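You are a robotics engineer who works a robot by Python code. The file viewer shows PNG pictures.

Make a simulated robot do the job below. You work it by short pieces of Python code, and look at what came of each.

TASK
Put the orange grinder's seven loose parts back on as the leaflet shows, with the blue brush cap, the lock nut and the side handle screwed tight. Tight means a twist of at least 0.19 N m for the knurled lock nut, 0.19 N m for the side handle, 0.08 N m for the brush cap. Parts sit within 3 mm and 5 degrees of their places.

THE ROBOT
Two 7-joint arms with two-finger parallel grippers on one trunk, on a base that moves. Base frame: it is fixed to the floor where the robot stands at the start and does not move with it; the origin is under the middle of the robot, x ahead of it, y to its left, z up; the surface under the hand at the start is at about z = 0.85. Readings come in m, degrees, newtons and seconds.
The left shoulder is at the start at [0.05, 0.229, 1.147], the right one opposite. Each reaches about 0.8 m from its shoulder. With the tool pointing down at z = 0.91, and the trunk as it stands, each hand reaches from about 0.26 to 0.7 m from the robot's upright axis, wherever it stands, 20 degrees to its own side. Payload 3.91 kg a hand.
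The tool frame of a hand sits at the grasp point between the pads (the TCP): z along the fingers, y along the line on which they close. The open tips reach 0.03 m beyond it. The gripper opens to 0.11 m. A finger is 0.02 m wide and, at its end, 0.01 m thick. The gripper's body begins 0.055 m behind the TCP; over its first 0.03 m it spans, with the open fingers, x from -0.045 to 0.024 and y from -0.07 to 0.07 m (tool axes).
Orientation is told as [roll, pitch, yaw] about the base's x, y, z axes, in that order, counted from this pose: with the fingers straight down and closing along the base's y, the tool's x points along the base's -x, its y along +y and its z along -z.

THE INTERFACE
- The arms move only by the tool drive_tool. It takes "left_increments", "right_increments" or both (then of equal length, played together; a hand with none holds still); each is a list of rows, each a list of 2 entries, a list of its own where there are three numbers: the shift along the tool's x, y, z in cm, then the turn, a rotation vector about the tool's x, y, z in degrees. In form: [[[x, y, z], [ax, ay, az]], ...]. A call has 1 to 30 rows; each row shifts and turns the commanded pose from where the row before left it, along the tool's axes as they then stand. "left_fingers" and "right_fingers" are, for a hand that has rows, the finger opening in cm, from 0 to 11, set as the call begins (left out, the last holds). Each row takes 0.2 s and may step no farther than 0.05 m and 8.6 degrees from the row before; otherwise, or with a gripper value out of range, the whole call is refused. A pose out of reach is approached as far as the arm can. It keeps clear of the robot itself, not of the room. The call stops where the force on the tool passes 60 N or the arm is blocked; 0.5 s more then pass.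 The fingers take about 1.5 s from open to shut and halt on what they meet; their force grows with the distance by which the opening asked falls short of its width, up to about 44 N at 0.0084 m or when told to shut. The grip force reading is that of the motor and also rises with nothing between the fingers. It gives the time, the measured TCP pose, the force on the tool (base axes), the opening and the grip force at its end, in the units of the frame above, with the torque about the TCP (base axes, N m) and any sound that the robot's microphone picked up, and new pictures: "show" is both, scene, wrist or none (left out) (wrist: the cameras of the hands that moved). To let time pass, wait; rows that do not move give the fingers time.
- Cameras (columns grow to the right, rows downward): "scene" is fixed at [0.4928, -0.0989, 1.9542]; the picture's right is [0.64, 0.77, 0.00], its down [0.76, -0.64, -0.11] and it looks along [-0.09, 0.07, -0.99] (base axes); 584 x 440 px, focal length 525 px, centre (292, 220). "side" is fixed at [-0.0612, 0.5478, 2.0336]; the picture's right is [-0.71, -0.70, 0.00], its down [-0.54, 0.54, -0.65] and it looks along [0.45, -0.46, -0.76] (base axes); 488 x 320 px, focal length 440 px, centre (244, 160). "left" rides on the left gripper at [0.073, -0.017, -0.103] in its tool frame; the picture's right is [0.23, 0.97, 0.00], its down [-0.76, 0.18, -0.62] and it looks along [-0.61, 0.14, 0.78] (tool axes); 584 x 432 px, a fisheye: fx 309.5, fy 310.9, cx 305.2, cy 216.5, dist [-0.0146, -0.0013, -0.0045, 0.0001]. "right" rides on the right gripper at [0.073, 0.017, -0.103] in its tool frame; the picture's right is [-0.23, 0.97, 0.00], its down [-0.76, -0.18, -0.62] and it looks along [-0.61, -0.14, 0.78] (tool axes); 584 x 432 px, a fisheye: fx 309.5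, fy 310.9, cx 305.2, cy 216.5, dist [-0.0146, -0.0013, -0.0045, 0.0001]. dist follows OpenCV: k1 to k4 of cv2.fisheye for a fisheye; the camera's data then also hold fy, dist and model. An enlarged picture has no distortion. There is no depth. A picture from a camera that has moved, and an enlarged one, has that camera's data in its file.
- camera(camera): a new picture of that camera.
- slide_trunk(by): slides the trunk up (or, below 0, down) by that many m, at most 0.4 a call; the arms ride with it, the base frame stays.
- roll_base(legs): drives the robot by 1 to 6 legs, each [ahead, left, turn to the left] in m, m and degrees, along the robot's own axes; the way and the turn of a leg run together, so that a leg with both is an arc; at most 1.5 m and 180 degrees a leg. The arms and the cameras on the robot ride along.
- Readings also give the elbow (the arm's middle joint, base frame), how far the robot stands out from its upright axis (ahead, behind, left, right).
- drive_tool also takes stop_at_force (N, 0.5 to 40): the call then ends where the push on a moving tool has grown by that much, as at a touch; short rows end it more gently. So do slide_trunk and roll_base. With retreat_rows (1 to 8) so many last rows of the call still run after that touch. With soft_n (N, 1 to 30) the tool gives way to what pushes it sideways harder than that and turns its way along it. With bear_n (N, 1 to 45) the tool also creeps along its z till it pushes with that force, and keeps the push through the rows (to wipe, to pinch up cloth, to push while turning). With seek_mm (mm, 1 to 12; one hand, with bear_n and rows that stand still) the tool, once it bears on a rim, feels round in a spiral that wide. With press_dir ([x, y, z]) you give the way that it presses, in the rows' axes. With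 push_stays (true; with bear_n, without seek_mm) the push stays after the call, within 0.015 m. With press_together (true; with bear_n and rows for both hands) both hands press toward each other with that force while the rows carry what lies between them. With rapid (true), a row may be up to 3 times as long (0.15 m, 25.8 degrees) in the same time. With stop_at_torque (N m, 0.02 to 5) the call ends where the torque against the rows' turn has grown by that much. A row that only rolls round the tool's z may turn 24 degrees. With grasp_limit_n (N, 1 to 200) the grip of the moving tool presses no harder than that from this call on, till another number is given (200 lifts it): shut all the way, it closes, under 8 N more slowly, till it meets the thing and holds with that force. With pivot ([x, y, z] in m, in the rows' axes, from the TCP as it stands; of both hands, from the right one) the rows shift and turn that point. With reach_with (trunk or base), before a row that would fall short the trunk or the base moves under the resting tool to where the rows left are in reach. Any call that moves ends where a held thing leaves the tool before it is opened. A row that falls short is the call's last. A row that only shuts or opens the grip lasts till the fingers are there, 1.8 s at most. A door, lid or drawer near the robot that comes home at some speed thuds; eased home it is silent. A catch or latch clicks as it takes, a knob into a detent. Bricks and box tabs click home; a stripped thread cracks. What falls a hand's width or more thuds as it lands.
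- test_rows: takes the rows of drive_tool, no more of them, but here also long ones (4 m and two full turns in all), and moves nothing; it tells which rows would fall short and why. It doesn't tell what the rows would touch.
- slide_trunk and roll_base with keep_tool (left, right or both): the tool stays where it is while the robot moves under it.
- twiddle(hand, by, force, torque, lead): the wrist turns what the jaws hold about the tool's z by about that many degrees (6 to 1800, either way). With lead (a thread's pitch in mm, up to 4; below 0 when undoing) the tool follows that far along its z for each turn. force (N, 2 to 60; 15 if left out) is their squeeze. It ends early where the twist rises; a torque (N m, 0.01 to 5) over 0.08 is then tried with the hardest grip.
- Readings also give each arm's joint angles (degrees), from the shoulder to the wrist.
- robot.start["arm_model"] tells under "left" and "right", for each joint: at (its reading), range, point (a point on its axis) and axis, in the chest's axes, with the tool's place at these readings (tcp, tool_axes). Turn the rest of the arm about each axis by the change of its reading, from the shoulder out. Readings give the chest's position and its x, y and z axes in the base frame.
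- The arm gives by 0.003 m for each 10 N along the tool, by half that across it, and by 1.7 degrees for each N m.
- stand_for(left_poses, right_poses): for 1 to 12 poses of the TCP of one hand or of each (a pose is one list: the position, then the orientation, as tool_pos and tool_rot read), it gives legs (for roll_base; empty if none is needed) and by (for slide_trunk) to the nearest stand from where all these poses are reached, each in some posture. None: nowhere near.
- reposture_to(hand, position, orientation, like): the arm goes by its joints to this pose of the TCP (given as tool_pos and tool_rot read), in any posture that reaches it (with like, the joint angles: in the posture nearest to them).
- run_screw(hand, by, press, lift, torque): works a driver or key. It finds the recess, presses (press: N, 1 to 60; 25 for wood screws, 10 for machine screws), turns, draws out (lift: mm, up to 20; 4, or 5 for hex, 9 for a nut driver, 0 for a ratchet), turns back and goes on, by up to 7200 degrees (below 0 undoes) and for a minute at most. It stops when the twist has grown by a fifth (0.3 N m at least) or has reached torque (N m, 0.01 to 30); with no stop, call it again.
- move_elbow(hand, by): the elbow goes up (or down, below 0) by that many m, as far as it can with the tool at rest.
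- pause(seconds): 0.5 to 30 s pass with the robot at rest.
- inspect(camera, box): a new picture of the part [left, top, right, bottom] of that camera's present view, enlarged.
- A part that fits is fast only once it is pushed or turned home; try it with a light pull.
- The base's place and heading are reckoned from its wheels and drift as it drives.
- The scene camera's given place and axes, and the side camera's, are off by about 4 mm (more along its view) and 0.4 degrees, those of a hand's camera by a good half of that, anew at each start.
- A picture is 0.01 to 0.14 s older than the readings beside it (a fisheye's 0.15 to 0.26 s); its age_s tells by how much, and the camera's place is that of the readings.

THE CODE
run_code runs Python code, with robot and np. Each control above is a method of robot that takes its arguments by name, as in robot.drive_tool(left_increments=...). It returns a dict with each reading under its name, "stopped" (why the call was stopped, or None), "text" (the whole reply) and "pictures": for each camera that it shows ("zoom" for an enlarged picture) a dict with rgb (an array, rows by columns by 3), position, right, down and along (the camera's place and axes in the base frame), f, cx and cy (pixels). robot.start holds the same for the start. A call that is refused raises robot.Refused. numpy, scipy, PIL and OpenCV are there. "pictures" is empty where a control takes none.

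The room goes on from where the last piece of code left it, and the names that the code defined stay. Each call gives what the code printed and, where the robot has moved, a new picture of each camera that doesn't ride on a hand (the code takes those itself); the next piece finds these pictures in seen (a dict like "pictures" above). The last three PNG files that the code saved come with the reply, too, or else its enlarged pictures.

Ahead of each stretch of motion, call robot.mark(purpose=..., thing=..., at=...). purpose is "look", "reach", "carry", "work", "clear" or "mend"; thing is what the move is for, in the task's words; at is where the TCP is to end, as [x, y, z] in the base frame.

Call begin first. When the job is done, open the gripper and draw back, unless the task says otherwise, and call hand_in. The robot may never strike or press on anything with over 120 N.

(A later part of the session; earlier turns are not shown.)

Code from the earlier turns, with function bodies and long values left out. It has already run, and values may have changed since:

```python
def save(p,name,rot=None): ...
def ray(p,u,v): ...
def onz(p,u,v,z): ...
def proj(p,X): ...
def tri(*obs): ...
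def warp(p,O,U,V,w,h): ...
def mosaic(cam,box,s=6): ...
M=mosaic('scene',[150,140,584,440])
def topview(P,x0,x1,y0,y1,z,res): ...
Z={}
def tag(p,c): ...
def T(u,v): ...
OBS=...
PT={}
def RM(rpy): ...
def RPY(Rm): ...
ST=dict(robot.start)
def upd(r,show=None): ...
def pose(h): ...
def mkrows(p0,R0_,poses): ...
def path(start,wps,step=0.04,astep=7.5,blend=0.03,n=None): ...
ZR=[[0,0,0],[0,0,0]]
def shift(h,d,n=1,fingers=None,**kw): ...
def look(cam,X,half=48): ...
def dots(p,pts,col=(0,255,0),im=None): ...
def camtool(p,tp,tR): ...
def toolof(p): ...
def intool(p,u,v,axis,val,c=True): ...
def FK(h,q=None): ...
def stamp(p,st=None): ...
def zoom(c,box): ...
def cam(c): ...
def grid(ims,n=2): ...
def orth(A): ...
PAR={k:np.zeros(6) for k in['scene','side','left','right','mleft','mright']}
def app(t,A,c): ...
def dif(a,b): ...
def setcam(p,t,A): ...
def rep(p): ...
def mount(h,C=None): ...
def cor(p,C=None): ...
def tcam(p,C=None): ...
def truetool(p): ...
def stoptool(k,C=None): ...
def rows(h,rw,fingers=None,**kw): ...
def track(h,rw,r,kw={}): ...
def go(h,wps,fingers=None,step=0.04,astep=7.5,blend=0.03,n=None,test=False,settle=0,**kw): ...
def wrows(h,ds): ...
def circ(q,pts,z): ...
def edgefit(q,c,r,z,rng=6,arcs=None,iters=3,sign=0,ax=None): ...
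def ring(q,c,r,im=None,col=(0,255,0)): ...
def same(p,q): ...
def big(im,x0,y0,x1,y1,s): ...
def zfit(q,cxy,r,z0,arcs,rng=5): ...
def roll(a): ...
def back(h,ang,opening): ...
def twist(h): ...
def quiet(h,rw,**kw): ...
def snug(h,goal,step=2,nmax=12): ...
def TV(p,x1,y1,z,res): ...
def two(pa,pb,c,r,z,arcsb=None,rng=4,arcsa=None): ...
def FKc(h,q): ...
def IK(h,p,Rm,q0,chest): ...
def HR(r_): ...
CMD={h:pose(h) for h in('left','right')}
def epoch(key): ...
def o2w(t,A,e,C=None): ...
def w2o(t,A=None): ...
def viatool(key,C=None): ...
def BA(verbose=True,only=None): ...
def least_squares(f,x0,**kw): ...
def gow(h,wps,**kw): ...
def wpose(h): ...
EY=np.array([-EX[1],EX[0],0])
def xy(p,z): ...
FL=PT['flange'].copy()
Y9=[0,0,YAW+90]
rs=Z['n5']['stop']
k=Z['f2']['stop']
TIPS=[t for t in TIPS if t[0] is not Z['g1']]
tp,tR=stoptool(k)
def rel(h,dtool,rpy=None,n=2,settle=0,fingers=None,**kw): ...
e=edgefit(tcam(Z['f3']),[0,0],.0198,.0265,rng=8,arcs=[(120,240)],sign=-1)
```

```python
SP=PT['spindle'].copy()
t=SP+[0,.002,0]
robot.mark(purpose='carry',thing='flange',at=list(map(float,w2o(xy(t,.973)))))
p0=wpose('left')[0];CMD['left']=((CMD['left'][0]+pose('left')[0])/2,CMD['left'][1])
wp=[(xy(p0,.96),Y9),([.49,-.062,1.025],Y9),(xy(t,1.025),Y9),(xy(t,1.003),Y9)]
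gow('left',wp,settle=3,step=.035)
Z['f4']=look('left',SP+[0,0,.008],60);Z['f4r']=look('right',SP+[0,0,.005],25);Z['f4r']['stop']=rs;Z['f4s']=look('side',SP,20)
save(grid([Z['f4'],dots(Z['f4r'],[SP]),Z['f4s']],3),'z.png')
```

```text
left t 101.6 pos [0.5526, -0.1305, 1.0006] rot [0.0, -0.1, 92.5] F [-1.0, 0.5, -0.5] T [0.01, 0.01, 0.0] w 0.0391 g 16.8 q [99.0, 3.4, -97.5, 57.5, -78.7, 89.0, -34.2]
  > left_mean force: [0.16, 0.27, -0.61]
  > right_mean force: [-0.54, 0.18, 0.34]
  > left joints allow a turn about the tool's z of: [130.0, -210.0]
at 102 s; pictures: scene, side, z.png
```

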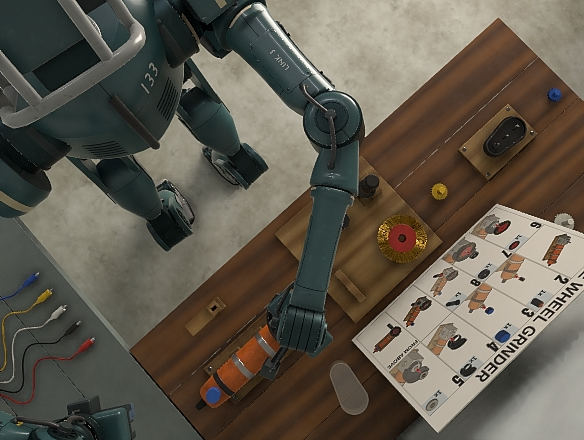

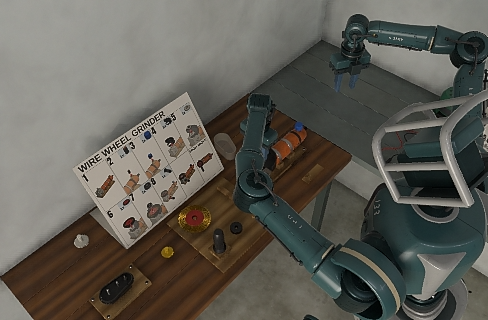

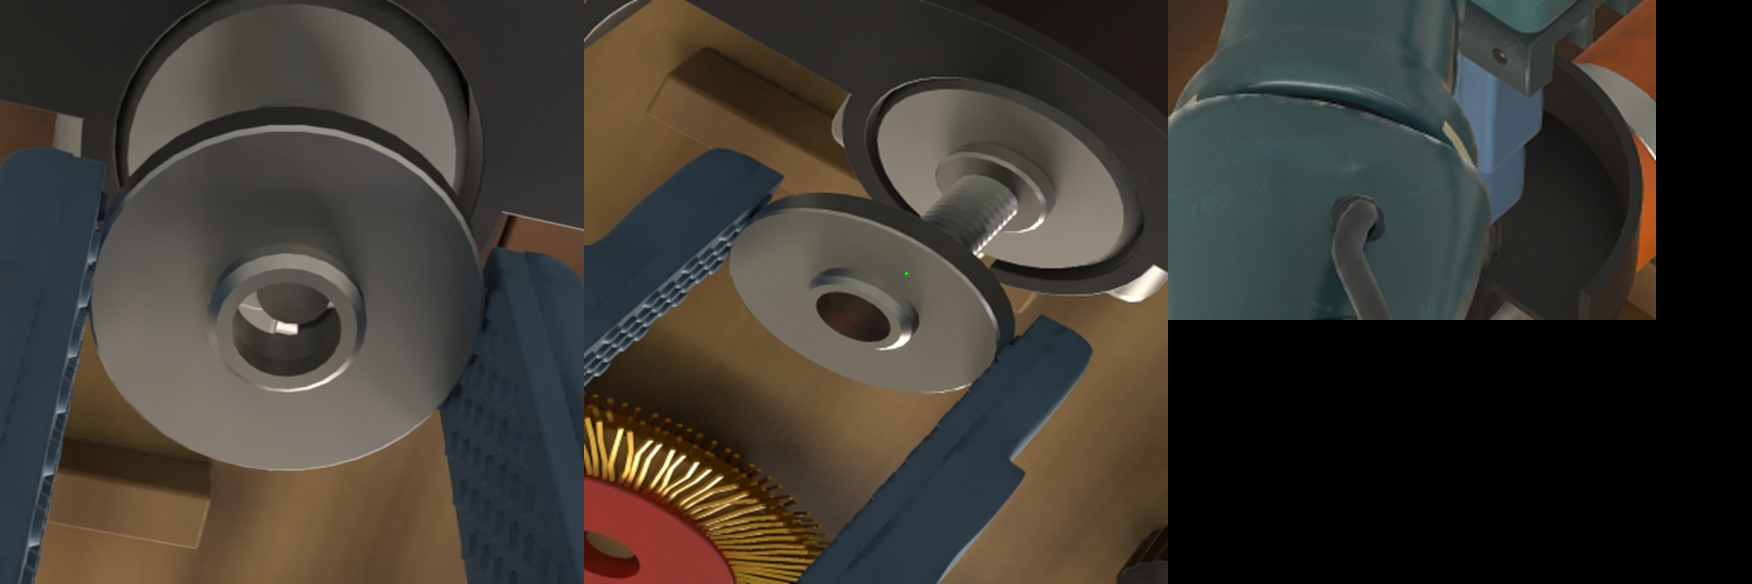

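```python
def cobs(p,c,r,rng=6,arcs=None,sign=0,pr=True):
    q=cor(p);e=edgefit(q,c,r,c[2],rng=rng,arcs=arcs,sign=sign);u,v=proj(q,e[0])
    if pr: print(p['cam'],e[0].round(4),round(e[1],5),round(e[2],2))
    return (p,u,v),ring(q,e[0],e[1])
q=cor(Z['f4']);zc=SP[2]-.0305
c0=circ(q,[(128,150),(160,60),(300,4),(420,60),(456,160)],zc);print(c0)
o1,i1=cobs(Z['f4'],xy(c0[0],zc),c0[1],rng=3,arcs=[(185,355)],sign=-1)
o2,i2=cobs(Z['f4r'],xy(SP,zc),.020,rng=5,sign=-1,arcs=[(130,400)])
o3,_=cobs(Z['k0'],xy(SP,zc),.020,rng=2)
o4,_=cobs(Z['n1'],xy(SP,zc),.020,rng=2)
OBS['collar']=[o1,o2,o3,o4]
zf=1.0006-.0248
c0=circ(q,[(91,290),(290,470),(440,410),(140,415),(290,125)],zf);print(c0)
p1,j1=cobs(Z['f4'],xy(c0[0],zf),c0[1],rng=3,arcs=[(20,160),(215,330)],sign=-1)
c0=circ(cor(Z['f4r']),[(145,257),(340,393),(416,335),(220,208),(220,350)],zf);print(c0)
p2,j2=cobs(Z['f4r'],xy(c0[0],zf),c0[1],rng=3,sign=-1)
OBS['tmp']=[p1,p2]
BA(False,only=['collar','tmp','spindle']);print(stoptool(Z['f4']['stop'])[0])
print('spindle by hole',circ(cor(Z['f4']),[(257,294),(270,314),(298,322),(327,308)],PT['spindle'][2]))
save(grid([i1,i2,j1,j2]),'z.png')
```

```text
(array([ 0.5512, -0.131 ]), np.float64(0.02015), array([-0.18,  0.29, -0.17, -0.01,  0.07]))
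left [ 0.5511 -0.1309  0.9384] 0.02009 0.03
right [ 0.5505 -0.1318  0.9384] 0.02076 0.14
scene [ 0.5513 -0.1331  0.9384] 0.02004 0.05
left [ 0.5517 -0.1335  0.9384] 0.02006 0.06
(array([ 0.5522, -0.1323]), np.float64(0.02008), array([-0.05, -0.15,  0.08,  0.13, -0.01]))
left [ 0.5525 -0.1323  0.9758] 0.02006 0.03
(array([ 0.5521, -0.1311]), np.float64(0.01986), array([ 0.44,  0.39, -0.08, -0.16, -0.6 ]))
right [ 0.5523 -0.1306  0.9758] 0.02005 0.08
spindle [ 0.5513 -0.1333  0.9686] sd [0.5 0.4 1.2] [0.53, 0.14, 0.21, 0.06, 0.41, 0.06]
collar [ 0.5508 -0.1331  0.9394] sd [0.5 0.4 1.2] [0.17, 0.36, 0.16, 0.24]
tmp [ 0.5524 -0.1358  0.9793] sd [0.5 0.7 1.3] [0.13, 0.19]
[ 0.55189122 -0.13241985  1.00080239]
spindle by hole (array([ 0.5506, -0.1329]), np.float64(0.00417), array([-0.,  0., -0.,  0.]))
at 102 s; pictures: z.png
```

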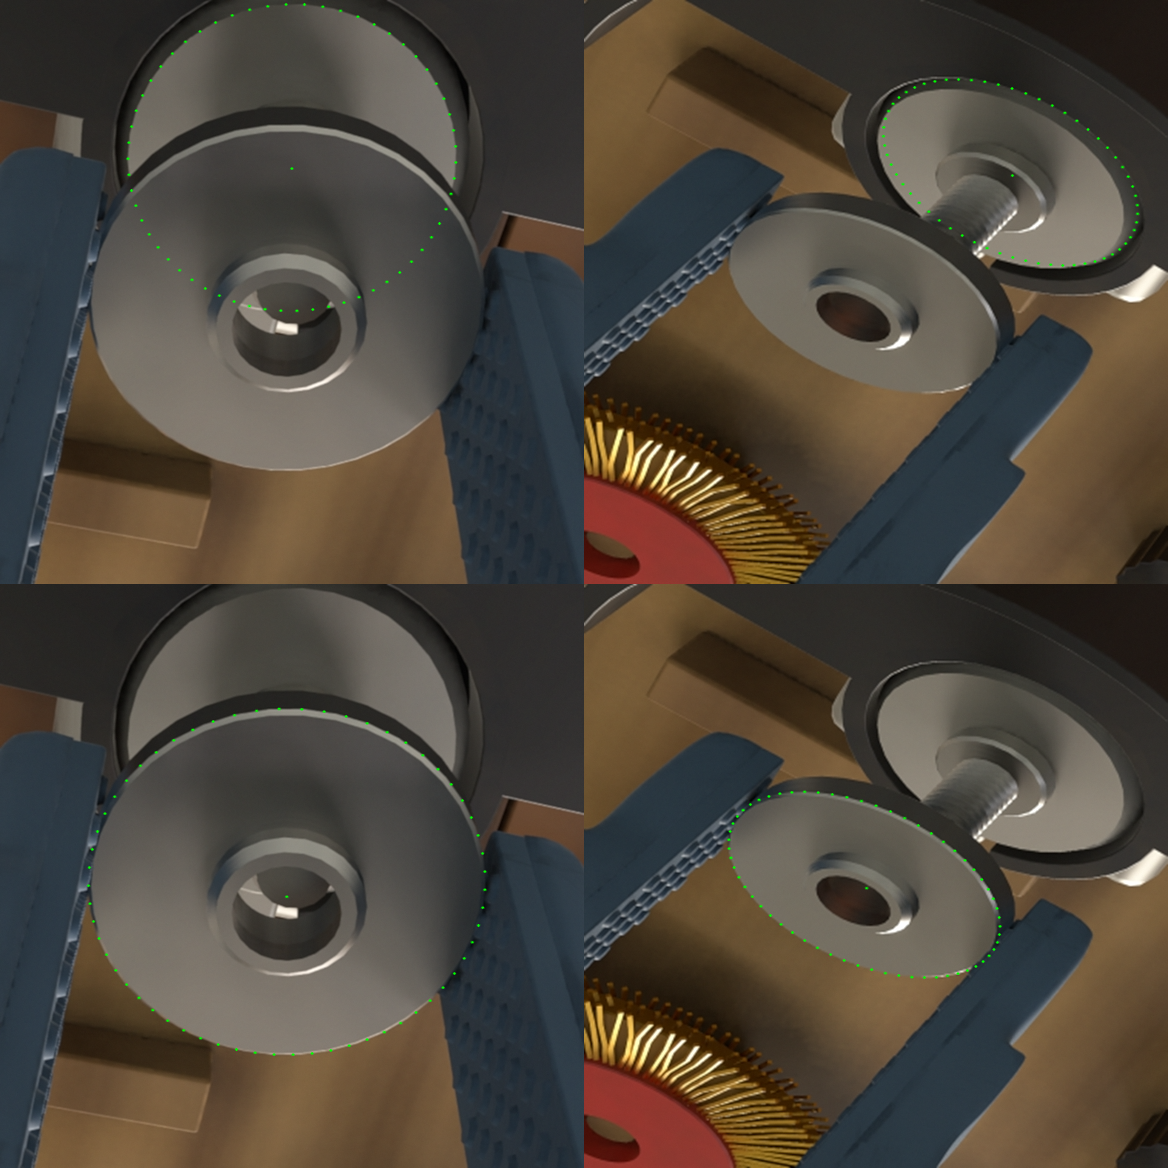

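```python
OBS.pop('tmp');OBS['collar']=[o1,o3,o4]
q=cor(Z['f4r']);print(circ(q,[(294,148),(356,89),(466,112),(543,222),(476,267)],.9390),circ(q,[(145,257),(340,393),(416,335),(220,208),(220,350)],.9766))
rows('left',wrows('left',[[-.0015,.0014,0],[0,0,-.002],[0,0,-.002],[0,0,-.003]]+[[0,0,-.004]]*4+[[0,0,-.002]]*4),stop_at_force=4)
Z['f5']=look('left',xy(SP,.948),70);Z['f5r']=look('right',xy(SP,.955),28)
save(grid([Z['f5'],Z['f5r']]),'z.png')
```

```text
(array([ 0.5511, -0.131 ]), np.float64(0.02034), array([ 0.31, -0.62,  0.48, -0.13, -0.06])) (array([ 0.5523, -0.1325]), np.float64(0.01981), array([ 0.43,  0.39, -0.09, -0.15, -0.6 ]))
left t 104.9 pos [0.5497, -0.1296, 0.9738] rot [0.0, -0.1, 92.5] F [0.6, 1.0, 0.9] T [-0.01, -0.02, 0.04] w 0.0391 g 17.2 q [96.5, 4.0, -98.7, 59.1, -80.2, 86.3, -33.3]
STOPPED stopped in row 12 (left hand): the force on the tool changed by as much as was asked; the commanded pose now lies on the row's line, as far along as the tool got
  > left joints allow a turn about the tool's z of: [130.0, -210.0]
  (resync) [-0.0005 -0.0001  0.0024]
at 105 s; pictures: scene, side, z.png
```

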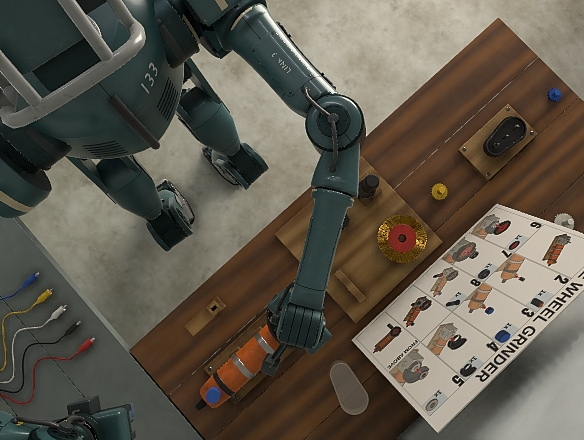

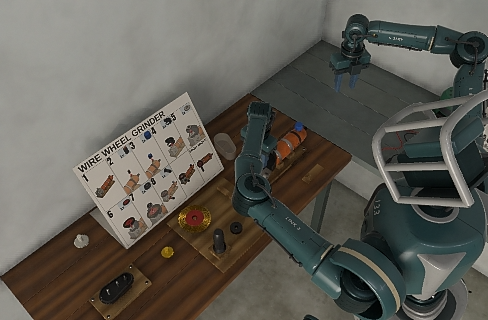

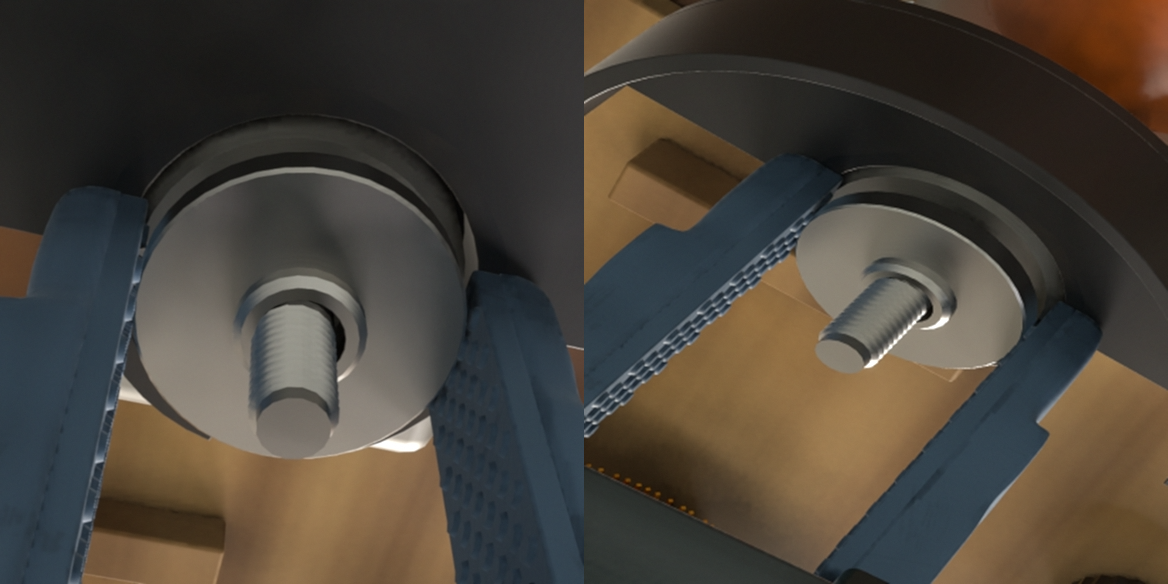

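```python
robot.mark(purpose='clear',thing='flange',at=[0.55,-0.13,1.02])
rows('left',wrows('left',[[0,0,.0008],[0,0,0],[0,0,0]]),fingers=5.0)
Z['f6']=look('left',xy(SP,.948),70);Z['f6r']=look('right',xy(SP,.955),28)
WH=PT['wheel'].copy()
Z['w0r']=look('right',WH,25);Z['w0s']=look('side',WH,30);Z['w0c']=look('scene',WH,40)
ims=[]
for p in(Z['w0r'],Z['w0s']):
    q=cor(p);im=ring(q,xy(WH,WH[2]-.001),.050);im=ring(q,xy(WH,WH[2]-.012),.050,im,(255,0,0));ims.append(im)
save(grid([Z['f6'],Z['f6r'],ring(cor(Z['w0c']),WH,.05)]+ims,3),'z.png')
print(edgefit(tcam(Z['f6']),[0,0],.0198,.028,rng=8,arcs=[(110,150),(210,250),(-60,60)],sign=-1)[:3])
```

```text
left t 105.8 pos [0.5507, -0.1304, 0.9729] rot [0.0, -0.1, 92.5] F [0.5, 0.1, 0.2] T [-0.03, 0.02, -0.01] w 0.0502 g 0.1 q [96.6, 4.0, -98.6, 59.0, -80.1, 86.4, -33.3]
  > left_mean force: [-0.27, -0.06, 0.29]
  > right_mean force: [0.03, 0.02, 0.27]
  > left joints allow a turn about the tool's z of: [140.0, -210.0]
(array([0.00059265, 0.00012327, 0.028     ]), np.float64(0.02038718169903023), 0.027915893036800643)
at 106 s; pictures: scene, side, z.png
```

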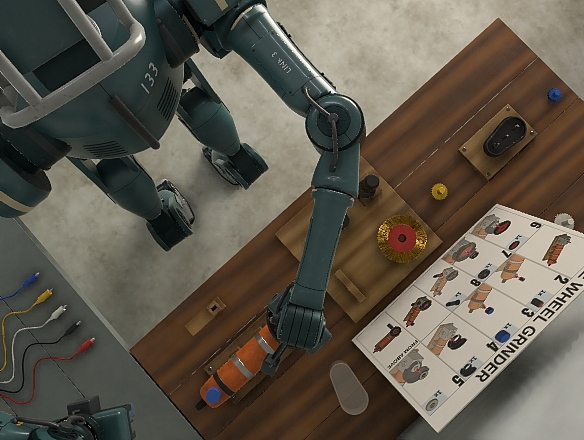

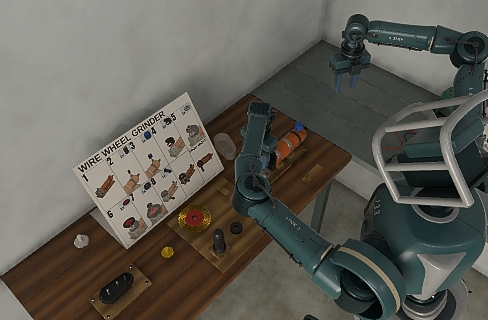

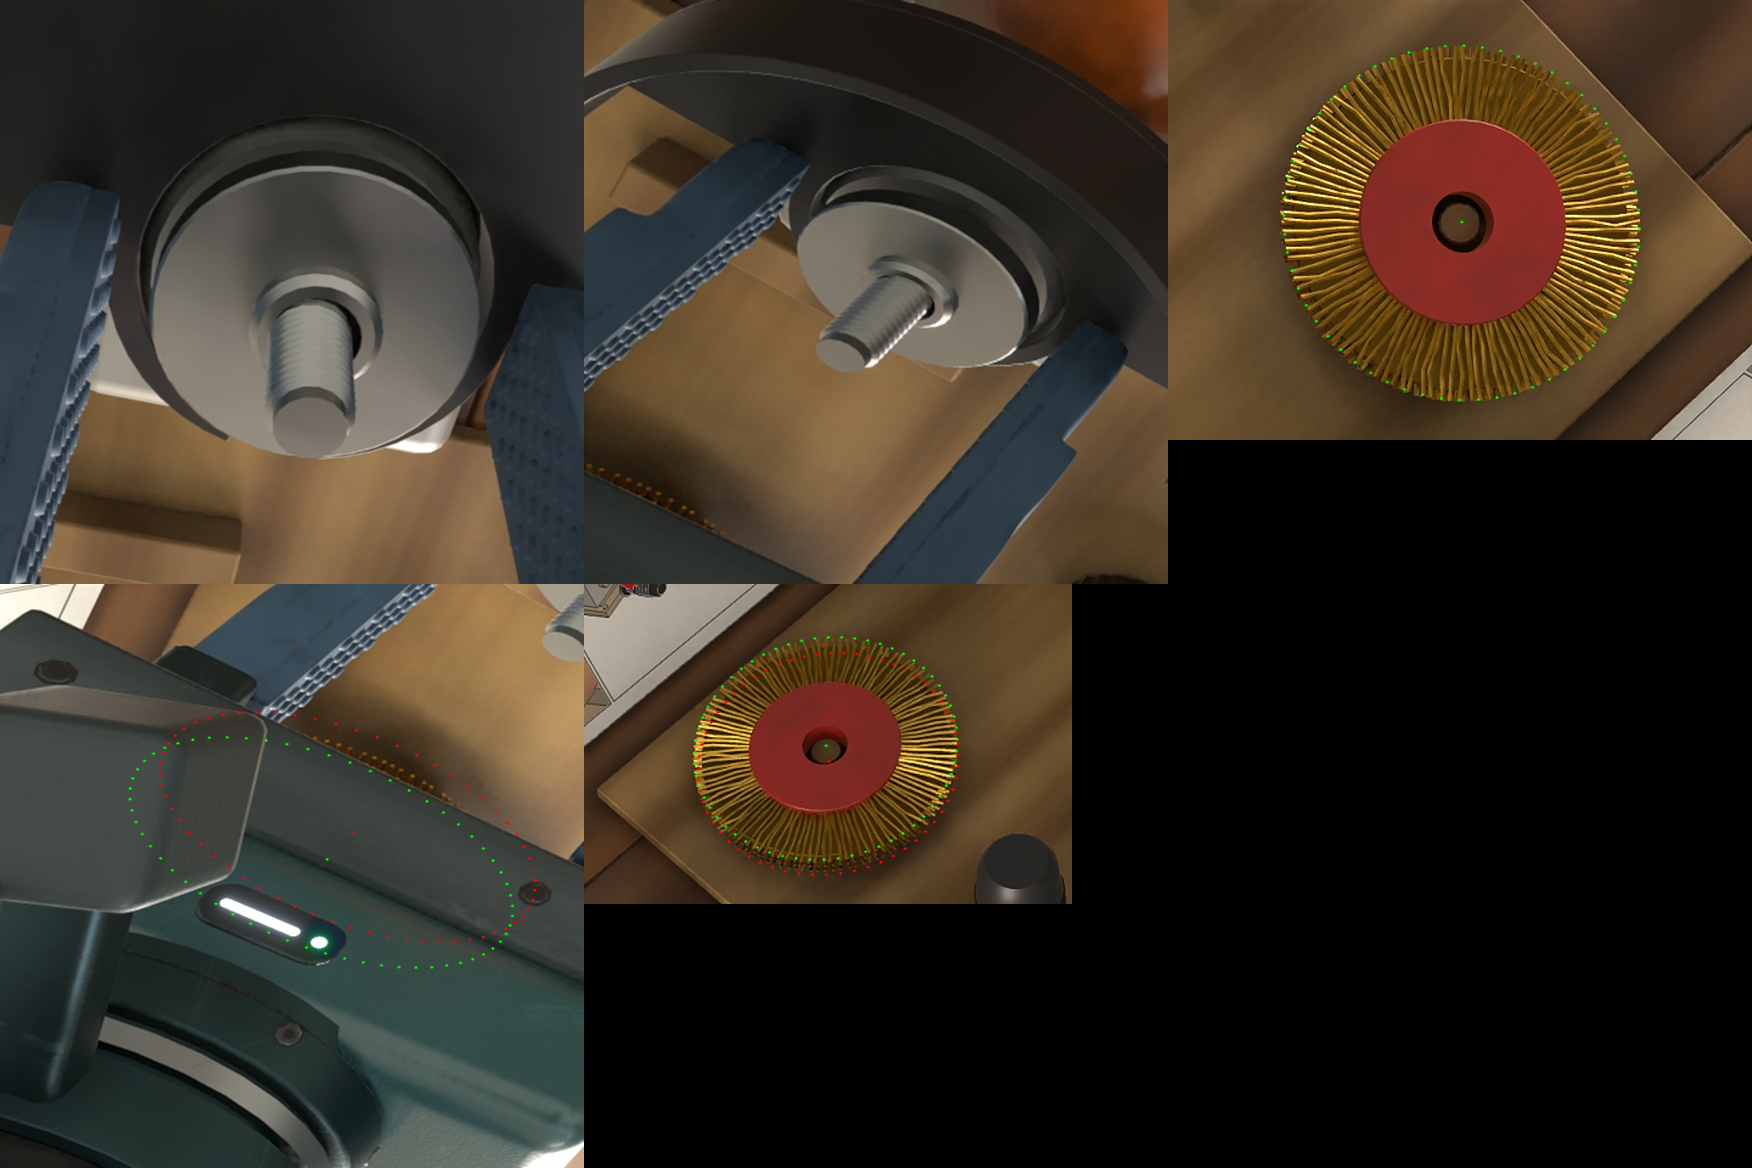

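```python
w=WH+0.012*EY
robot.mark(purpose='reach',thing='wire wheel',at=list(map(float,w2o(xy(w,.896)))))
p0=wpose('left')[0]
wp=[(xy(p0,1.03),Y9),(xy(w-[0.004,.06,0],1.0),Y9),(xy(w,.955),Y9),(xy(w,.924),Y9)]
gow('left',wp,test=True)
gow('left',wp,fingers=7.4,settle=3)
Z['w1']=look('left',WH,90)
e=edgefit(tcam(Z['w1']),[.012,0],.029,.924-WH[2],rng=14,iters=4);print(e[:3])
e2=edgefit(cor(Z['w0c']),WH,.029,WH[2],rng=3);print(e2[:3])
save(ring(tcam(Z['w1']),e[0],e[1]),'z.png')
```

```text
11 every row is in reach
left t 108.7 pos [0.5697, 0.1446, 0.9208] rot [0.0, -0.1, 92.5] F [0.5, -0.5, -0.6] T [-0.03, -0.02, 0.02] w 0.0741 g 0.0 q [92.9, 38.7, -102.0, 70.0, -84.3, 81.2, -57.0]
  > left_mean force: [0.18, 0.04, 0.02]
  > right_mean force: [0.22, 0.15, 0.52]
  > left joints allow a turn about the tool's z of: [110.0, -230.0]
(array([0.01159954, 0.00068606, 0.04597538]), np.float64(0.029674179844702032), 0.05935409167165569)
(array([0.5701268 , 0.13118371, 0.87802462]), np.float64(0.02890484755469082), 0.11286606536259347)
at 109 s; pictures: scene, side, z.png
```

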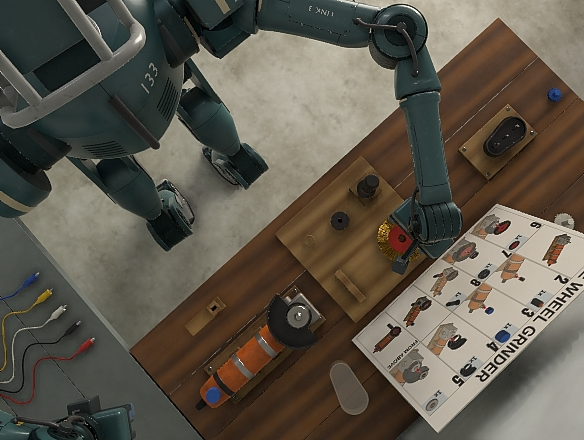

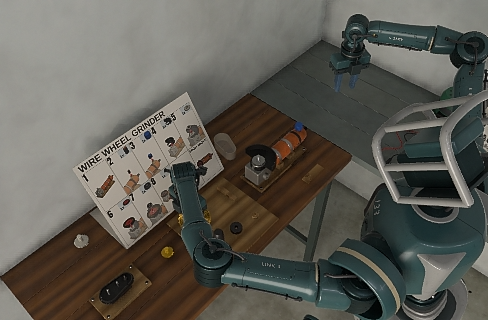

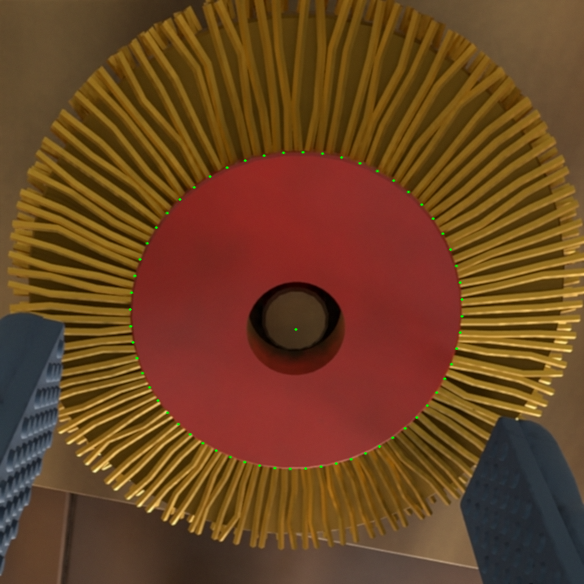

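```python
Z['f7s']=look('side',xy(SP,.945),22);Z['f7r']=look('right',xy(SP,.955),28);Z['f7c']=look('scene',xy(SP,.945),25)
rows('left',[[[.05,.01,.05],[0,0,0]],[[.05,.01,.1],[0,0,0]],[[.03,0,.25],[0,0,0]],[[0,0,.5],[0,0,0]],[[0,0,.7],[0,0,0]],[[0,0,.6],[0,0,0]],[[0,0,.3],[0,0,0]]],fingers=11,stop_at_force=6)
if not ST['stopped']:
    rows('left',[ZR],fingers=0,grasp_limit_n=30)
Z['w2']=look('left',WH,135)
e=edgefit(tcam(Z['w2']),[.012,0],.029,.0175,rng=10,iters=4);print(e[:3])
ims=[ring(cor(p),xy(SP,.9465),.0199) for p in(Z['f7s'],Z['f7r'],Z['f7c'])]
save(grid([ring(tcam(Z['w2']),e[0],e[1])]+ims),'z.png')
```

```text
left t 111.2 pos [0.5701, 0.1429, 0.8986] rot [0.0, -0.1, 92.5] F [0.2, 0.1, 0.1] T [0.01, 0.01, 0.0] w 0.11 g 0.1 q [90.5, 38.0, -102.4, 69.2, -85.3, 78.8, -56.9]
  > left joints allow a turn about the tool's z of: [110.0, -230.0]
left t 112.1 pos [0.5701, 0.1429, 0.8985] rot [0.0, -0.1, 92.5] F [0.8, -0.2, 0.3] T [-0.02, -0.01, -0.02] w 0.099 g 27.9 q [90.5, 38.0, -102.4, 69.2, -85.3, 78.8, -56.9]
  > left_mean force: [-0.16, -0.22, 0.27]
  > right_mean force: [0.26, 0.0, 0.02]
  > left joints allow a turn about the tool's z of: [110.0, -230.0]
(array([ 0.01112666, -0.00038306,  0.0175    ]), np.float64(0.02867546873381194), 0.11778266837072539)
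at 112 s; pictures: scene, side, z.png
```

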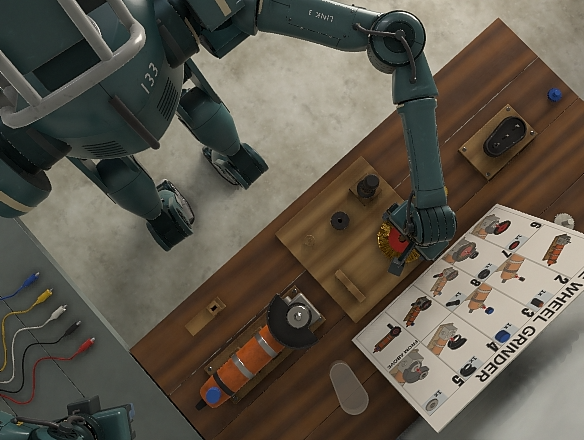

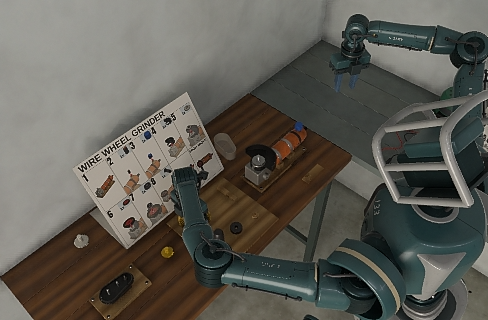

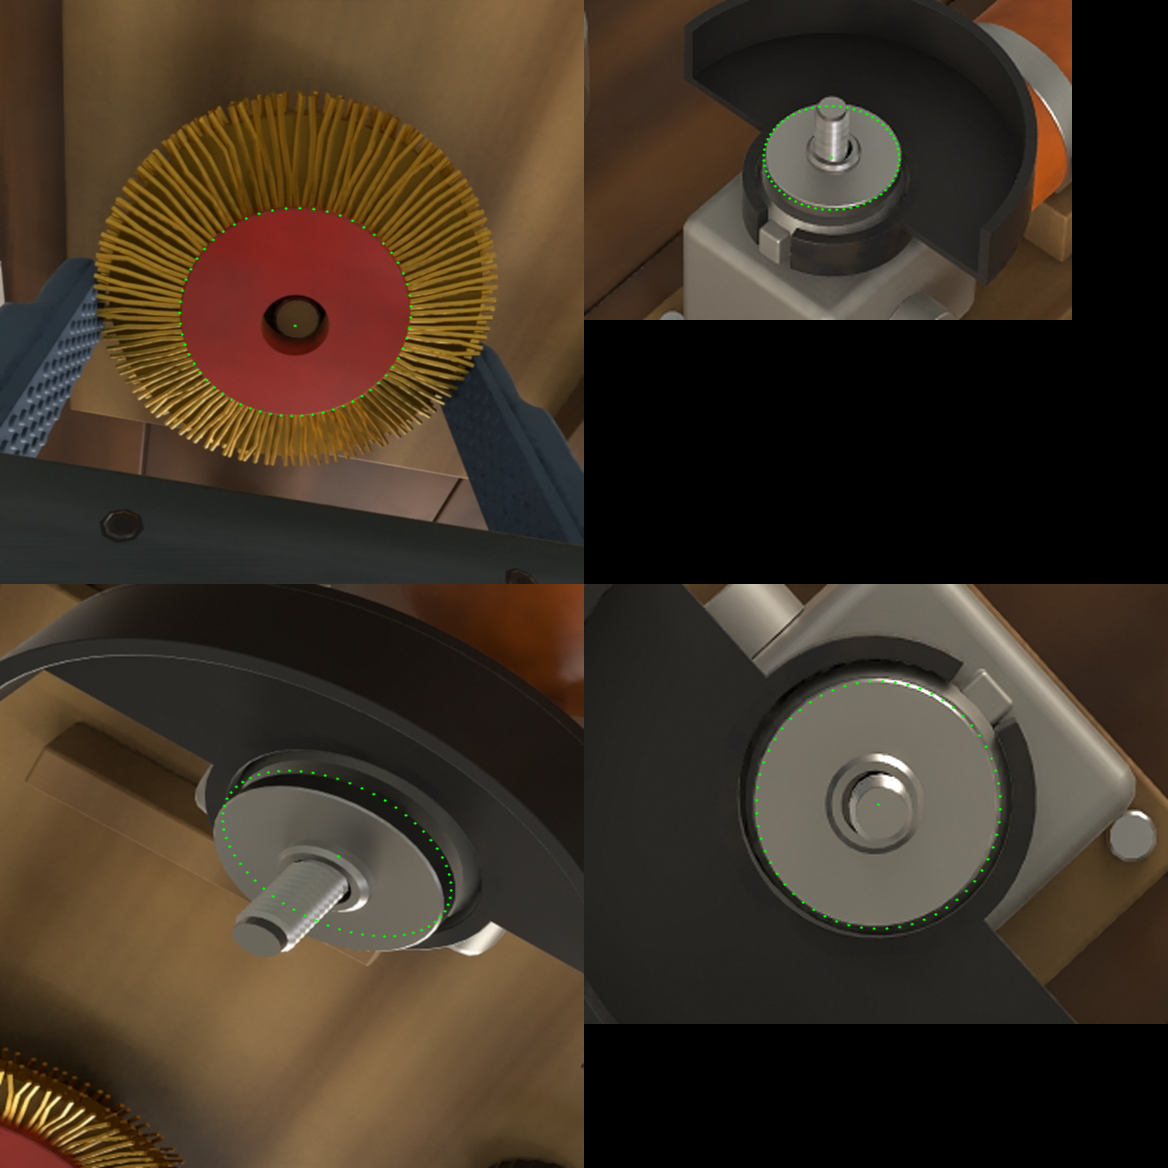

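```python
rows('left',[ZR,[[-.12,0,0],[0,0,0]],[[-.10,0,0],[0,0,0]]],fingers=10.5)
rows('left',[ZR],fingers=0,grasp_limit_n=30)
Z['w3']=look('left',WH,80)
def hub(p,z0=.0186,c=[.012,0]):
    q=tcam(p);e=edgefit(q,c,.029,z0,rng=10,iters=4);s_=.02895/e[1];return q['position']+(e[0]-q['position'])*s_,e
X,e=hub(Z['w3']);print(X,e[:3])
save(ring(tcam(Z['w3']),e[0],e[1]),'z.png')
```

```text
left t 113.3 pos [0.57, 0.1445, 0.8977] rot [0.0, -0.1, 92.5] F [0.0, -0.2, 0.4] T [0.03, -0.01, -0.01] w 0.1047 g 0.1 q [90.6, 38.2, -102.4, 69.2, -85.2, 78.9, -57.1]
  > left joints allow a turn about the tool's z of: [110.0, -230.0]
left t 114.4 pos [0.57, 0.1444, 0.8977] rot [0.0, -0.1, 92.5] F [-0.5, 0.2, 1.2] T [-0.04, -0.01, 0.0] w 0.0984 g 26.0 q [90.6, 38.2, -102.4, 69.2, -85.3, 78.9, -57.1]
  > left_mean force: [0.12, -0.05, -0.07]
  > right_mean force: [-0.25, -0.12, -0.1]
  > left joints allow a turn about the tool's z of: [110.0, -230.0]
[ 0.01245879 -0.00016072  0.01977817] (array([ 0.01305219, -0.00033685,  0.0186    ]), np.float64(0.02866812037226571), 0.07709417536910616)
at 114 s; pictures: scene, side, z.png
```

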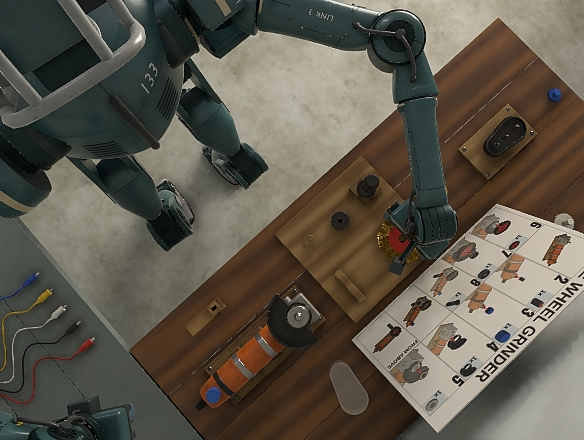

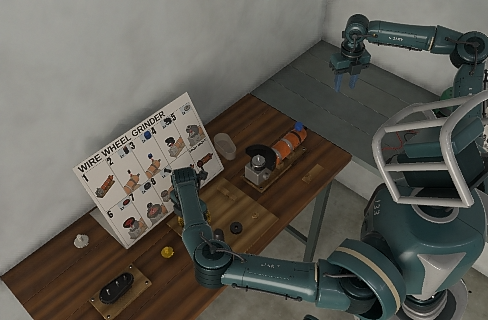

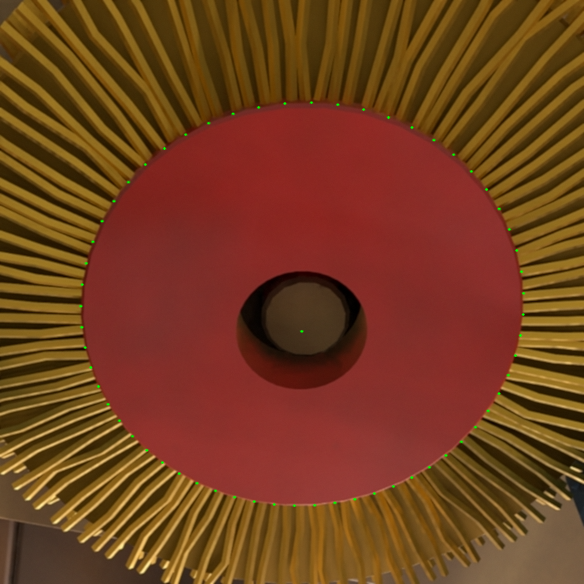

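```python
CMD['left']=(pose('left')[0],CMD['left'][1]);R9=CMD['left'][1]
robot.mark(purpose='carry',thing='wire wheel',at=[0.5502,-0.1191,0.979])
p0=CMD['left'][0];t=np.array([0.5502,-0.1191,0])
wp=[(xy(p0,.975),R9),([.56,.02,1.03],R9),(xy(t,1.03),R9),(xy(t,1.006),R9)]
go('left',wp,settle=3,step=.03)
Z['w4']=look('left',SP+[0,0,.012],80);Z['w4r']=look('right',SP+[0,0,.005],50)
X,e=hub(Z['w4']);print(X,e[:3])
save(grid([ring(tcam(Z['w4']),e[0],e[1]),Z['w4r']]),'z.png');save(cam('left'),'w.png')
```

```text
left t 117.9 pos [0.5483, -0.117, 1.0066] rot [0.0, -0.1, 92.5] F [0.0, 0.1, -1.3] T [0.0, -0.01, -0.03] w 0.0984 g 25.9 q [99.1, 6.1, -96.4, 60.8, -79.4, 89.7, -33.4]
  > left_mean force: [0.14, 0.29, -1.69]
  > right_mean force: [-0.12, 0.39, -0.38]
  > left joints allow a turn about the tool's z of: [130.0, -210.0]
[ 0.01246891 -0.00018971  0.01975994] (array([ 0.01305312, -0.00036286,  0.0186    ]), np.float64(0.02867244021017229), 0.07937041675206216)
at 118 s; pictures: scene, side, z.png, w.png
```

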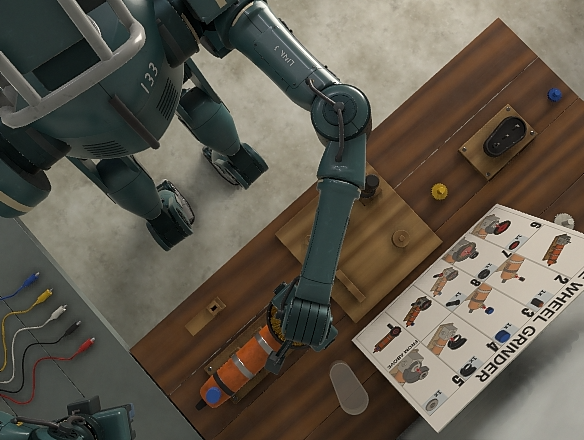

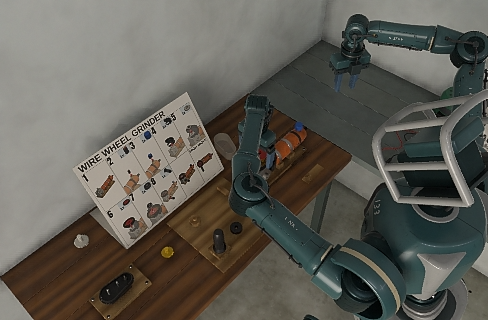

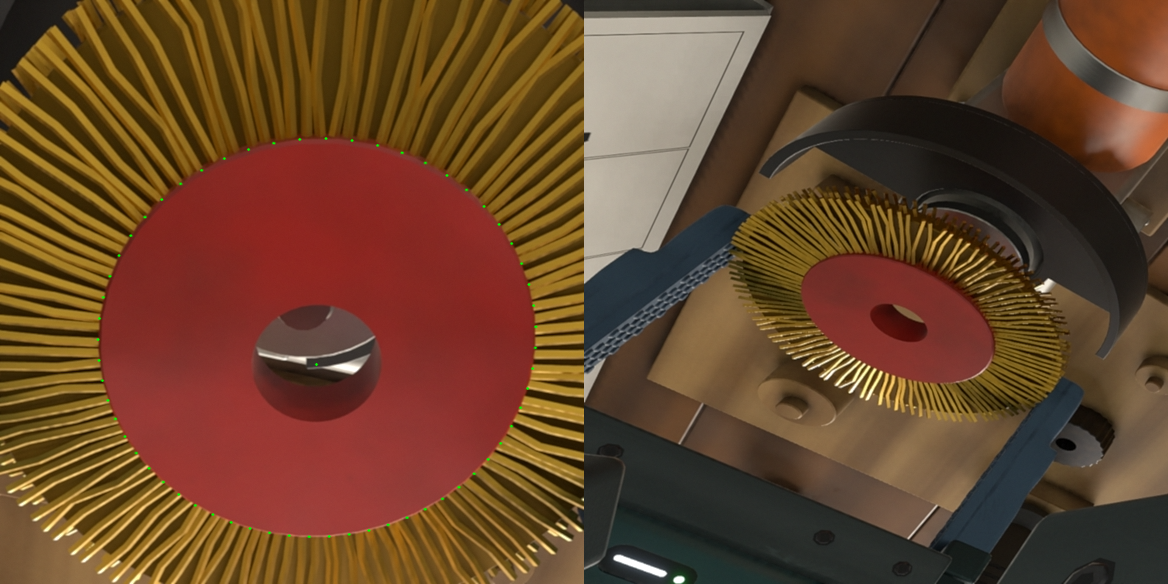

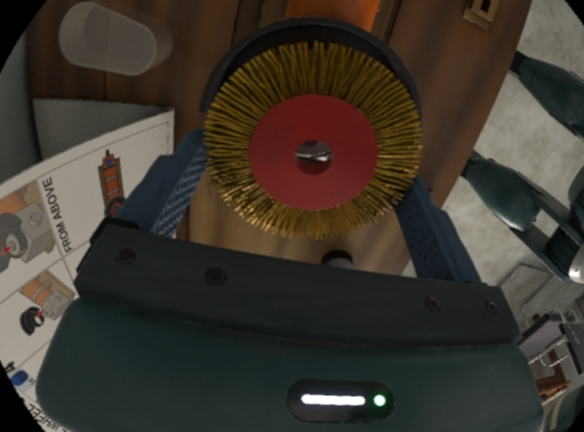

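```python
Z['w5']=look('left',SP+[0,0,.012],25);q=tcam(Z['w5'])
c0=circ(tcam(Z['w4']),[(280,317),(291,327),(306,330),(322,324),(332,310)],1.006-.9695);print(c0)
e=edgefit(q,c0[0],c0[1],1.006-.9695,rng=4,arcs=[(115,245)]);print(e[:3])
im=ring(q,e[0],e[1])
c1=circ(tcam(Z['w4']),[(258,349),(283,356),(307,357),(340,352),(373,338)],1.006-.9475);print(c1)
e1=edgefit(q,e[0],.02,1.006-.9475,rng=8,arcs=[(155,205)]);print(e1[:3], e1[0][0]-e1[1]+.0199)
save(ring(q,e1[0],e1[1],im),'z.png')
```

```text
(array([ 0.0131, -0.0017]), np.float64(0.00415), array([-0.01,  0.01,  0.01, -0.02,  0.01]))
(array([ 0.01280973, -0.00181657,  0.0365    ]), np.float64(0.003896895125836463), 0.01834783584641394)
(array([ 0.0145, -0.0017]), np.float64(0.02131), array([-0.03,  0.07, -0.03, -0.03,  0.02]))
(array([ 0.00924593, -0.00240438,  0.0585    ]), np.float64(0.016886958333129864), 0.05841042967790963) 0.012258973005705822
at 118 s; pictures: z.png
```

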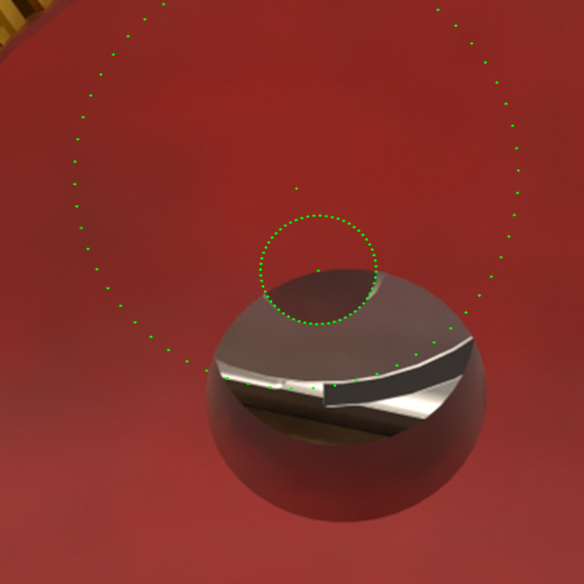

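```python
def tz(d): return [[0,0,float(d)],[0,0,0]]
rows('left',[[[.03,-.14,.3],[0,0,0]]]+[tz(.4)]*4+[tz(.2)]*6,stop_at_force=5)
Z['w6']=look('left',xy(SP,.96),80);Z['w6r']=look('right',xy(SP,.955),50)
X,e=hub(Z['w6']);print(X,e[:3])
save(grid([ring(tcam(Z['w6']),e[0],e[1]),Z['w6r']]),'z.png')
```

```text
left t 120.9 pos [0.5515, -0.1194, 0.9787] rot [0.0, -0.1, 92.5] F [-0.7, 0.4, -0.8] T [0.0, 0.01, 0.02] w 0.0984 g 25.5 q [96.5, 5.8, -97.6, 60.6, -81.0, 87.2, -33.5]
STOPPED stopped in row 11 (left hand): the force on the tool changed by as much as was asked; the commanded pose now lies on the row's line, as far along as the tool got
  > left joints allow a turn about the tool's z of: [130.0, -210.0]
  (resync) [ 0.0004 -0.0006  0.0036]
[ 0.01245745 -0.00016301  0.01979635] (array([ 0.01305992, -0.00034181,  0.0186    ]), np.float64(0.028663815833054832), 0.07200989891765174)
at 121 s; pictures: scene, side, z.png
```

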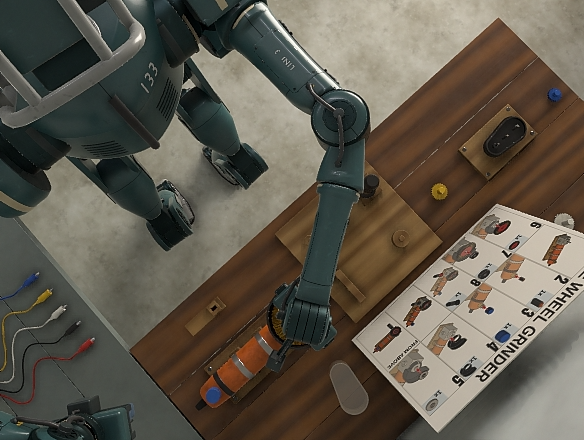

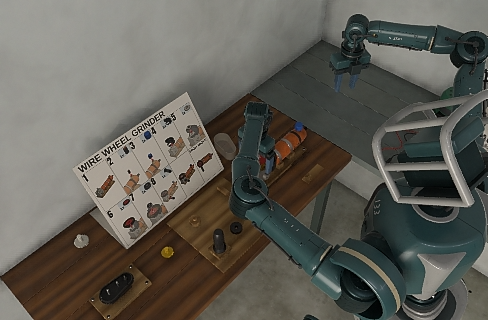

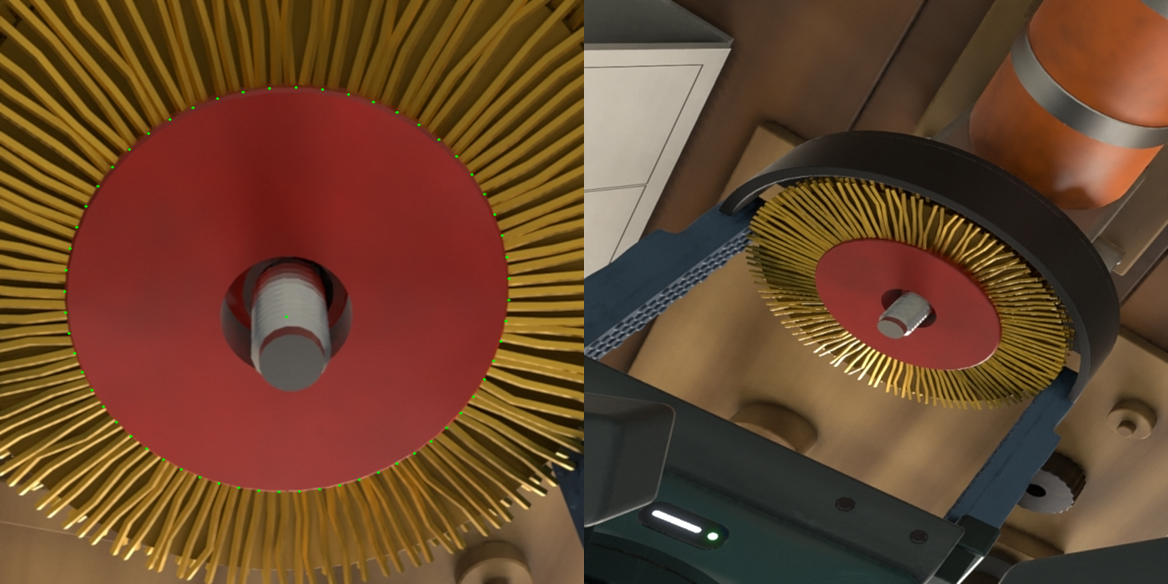

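```python
robot.mark(purpose='clear',thing='wire wheel',at=[0.551,-0.117,1.03])
rows('left',[ZR],fingers=11)
NU=PT['nut'].copy();YN=[0,0,115]
robot.mark(purpose='reach',thing='lock nut',at=list(map(float,w2o(xy(NU,.890)))))
p0=wpose('left')[0]
wp=[(xy(p0+[0,.003,0],1.035),Y9),(xy(NU+[0.01,-.03,0],1.02),YN),(xy(NU+[0,.001,0],.97),YN),(xy(NU+[0,.001,0],.915),YN)]
gow('left',wp,test=True)
gow('left',wp,settle=3,blend=.025)
Z['u1']=look('left',NU,70);Z['w7s']=look('side',xy(SP,.95),30);Z['w7r']=look('right',xy(SP,.955),50);Z['w7c']=look('scene',xy(SP,.95),45)
print(edgefit(cor(M),NU,.0052,NU[2],rng=3)[:3])
save(grid([dots(Z['u1'],[NU]),Z['w7s'],Z['w7r'],Z['w7c']]),'z.png')
```

```text
left t 121.5 pos [0.5515, -0.1194, 0.9787] rot [0.0, -0.1, 92.5] F [0.6, 0.2, -0.4] T [-0.01, -0.01, -0.02] w 0.1097 g 0.2 q [96.5, 5.8, -97.6, 60.6, -81.0, 87.2, -33.5]
  > left_mean force: [-0.36, 0.08, 0.13]
  > right_mean force: [-0.03, -0.19, 0.21]
  > left joints allow a turn about the tool's z of: [130.0, -210.0]
10 every row is in reach
left t 124.2 pos [0.4594, 0.0618, 0.9135] rot [0.1, 0.4, 114.7] F [-0.5, 0.6, 0.3] T [0.0, -0.06, -0.04] w 0.1097 g 0.1 q [93.8, 44.2, -103.1, 102.6, -89.3, 78.8, -7.3]
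  > left_mean force: [-0.19, -0.06, -0.17]
  > right_mean force: [0.38, 0.29, 0.13]
  > left joints allow a turn about the tool's z of: [160.0, -180.0]
(array([0.46015997, 0.05888638, 0.86548581]), np.float64(0.005287529342244395), 0.08565735352737605)
at 124 s; pictures: scene, side, z.png
```

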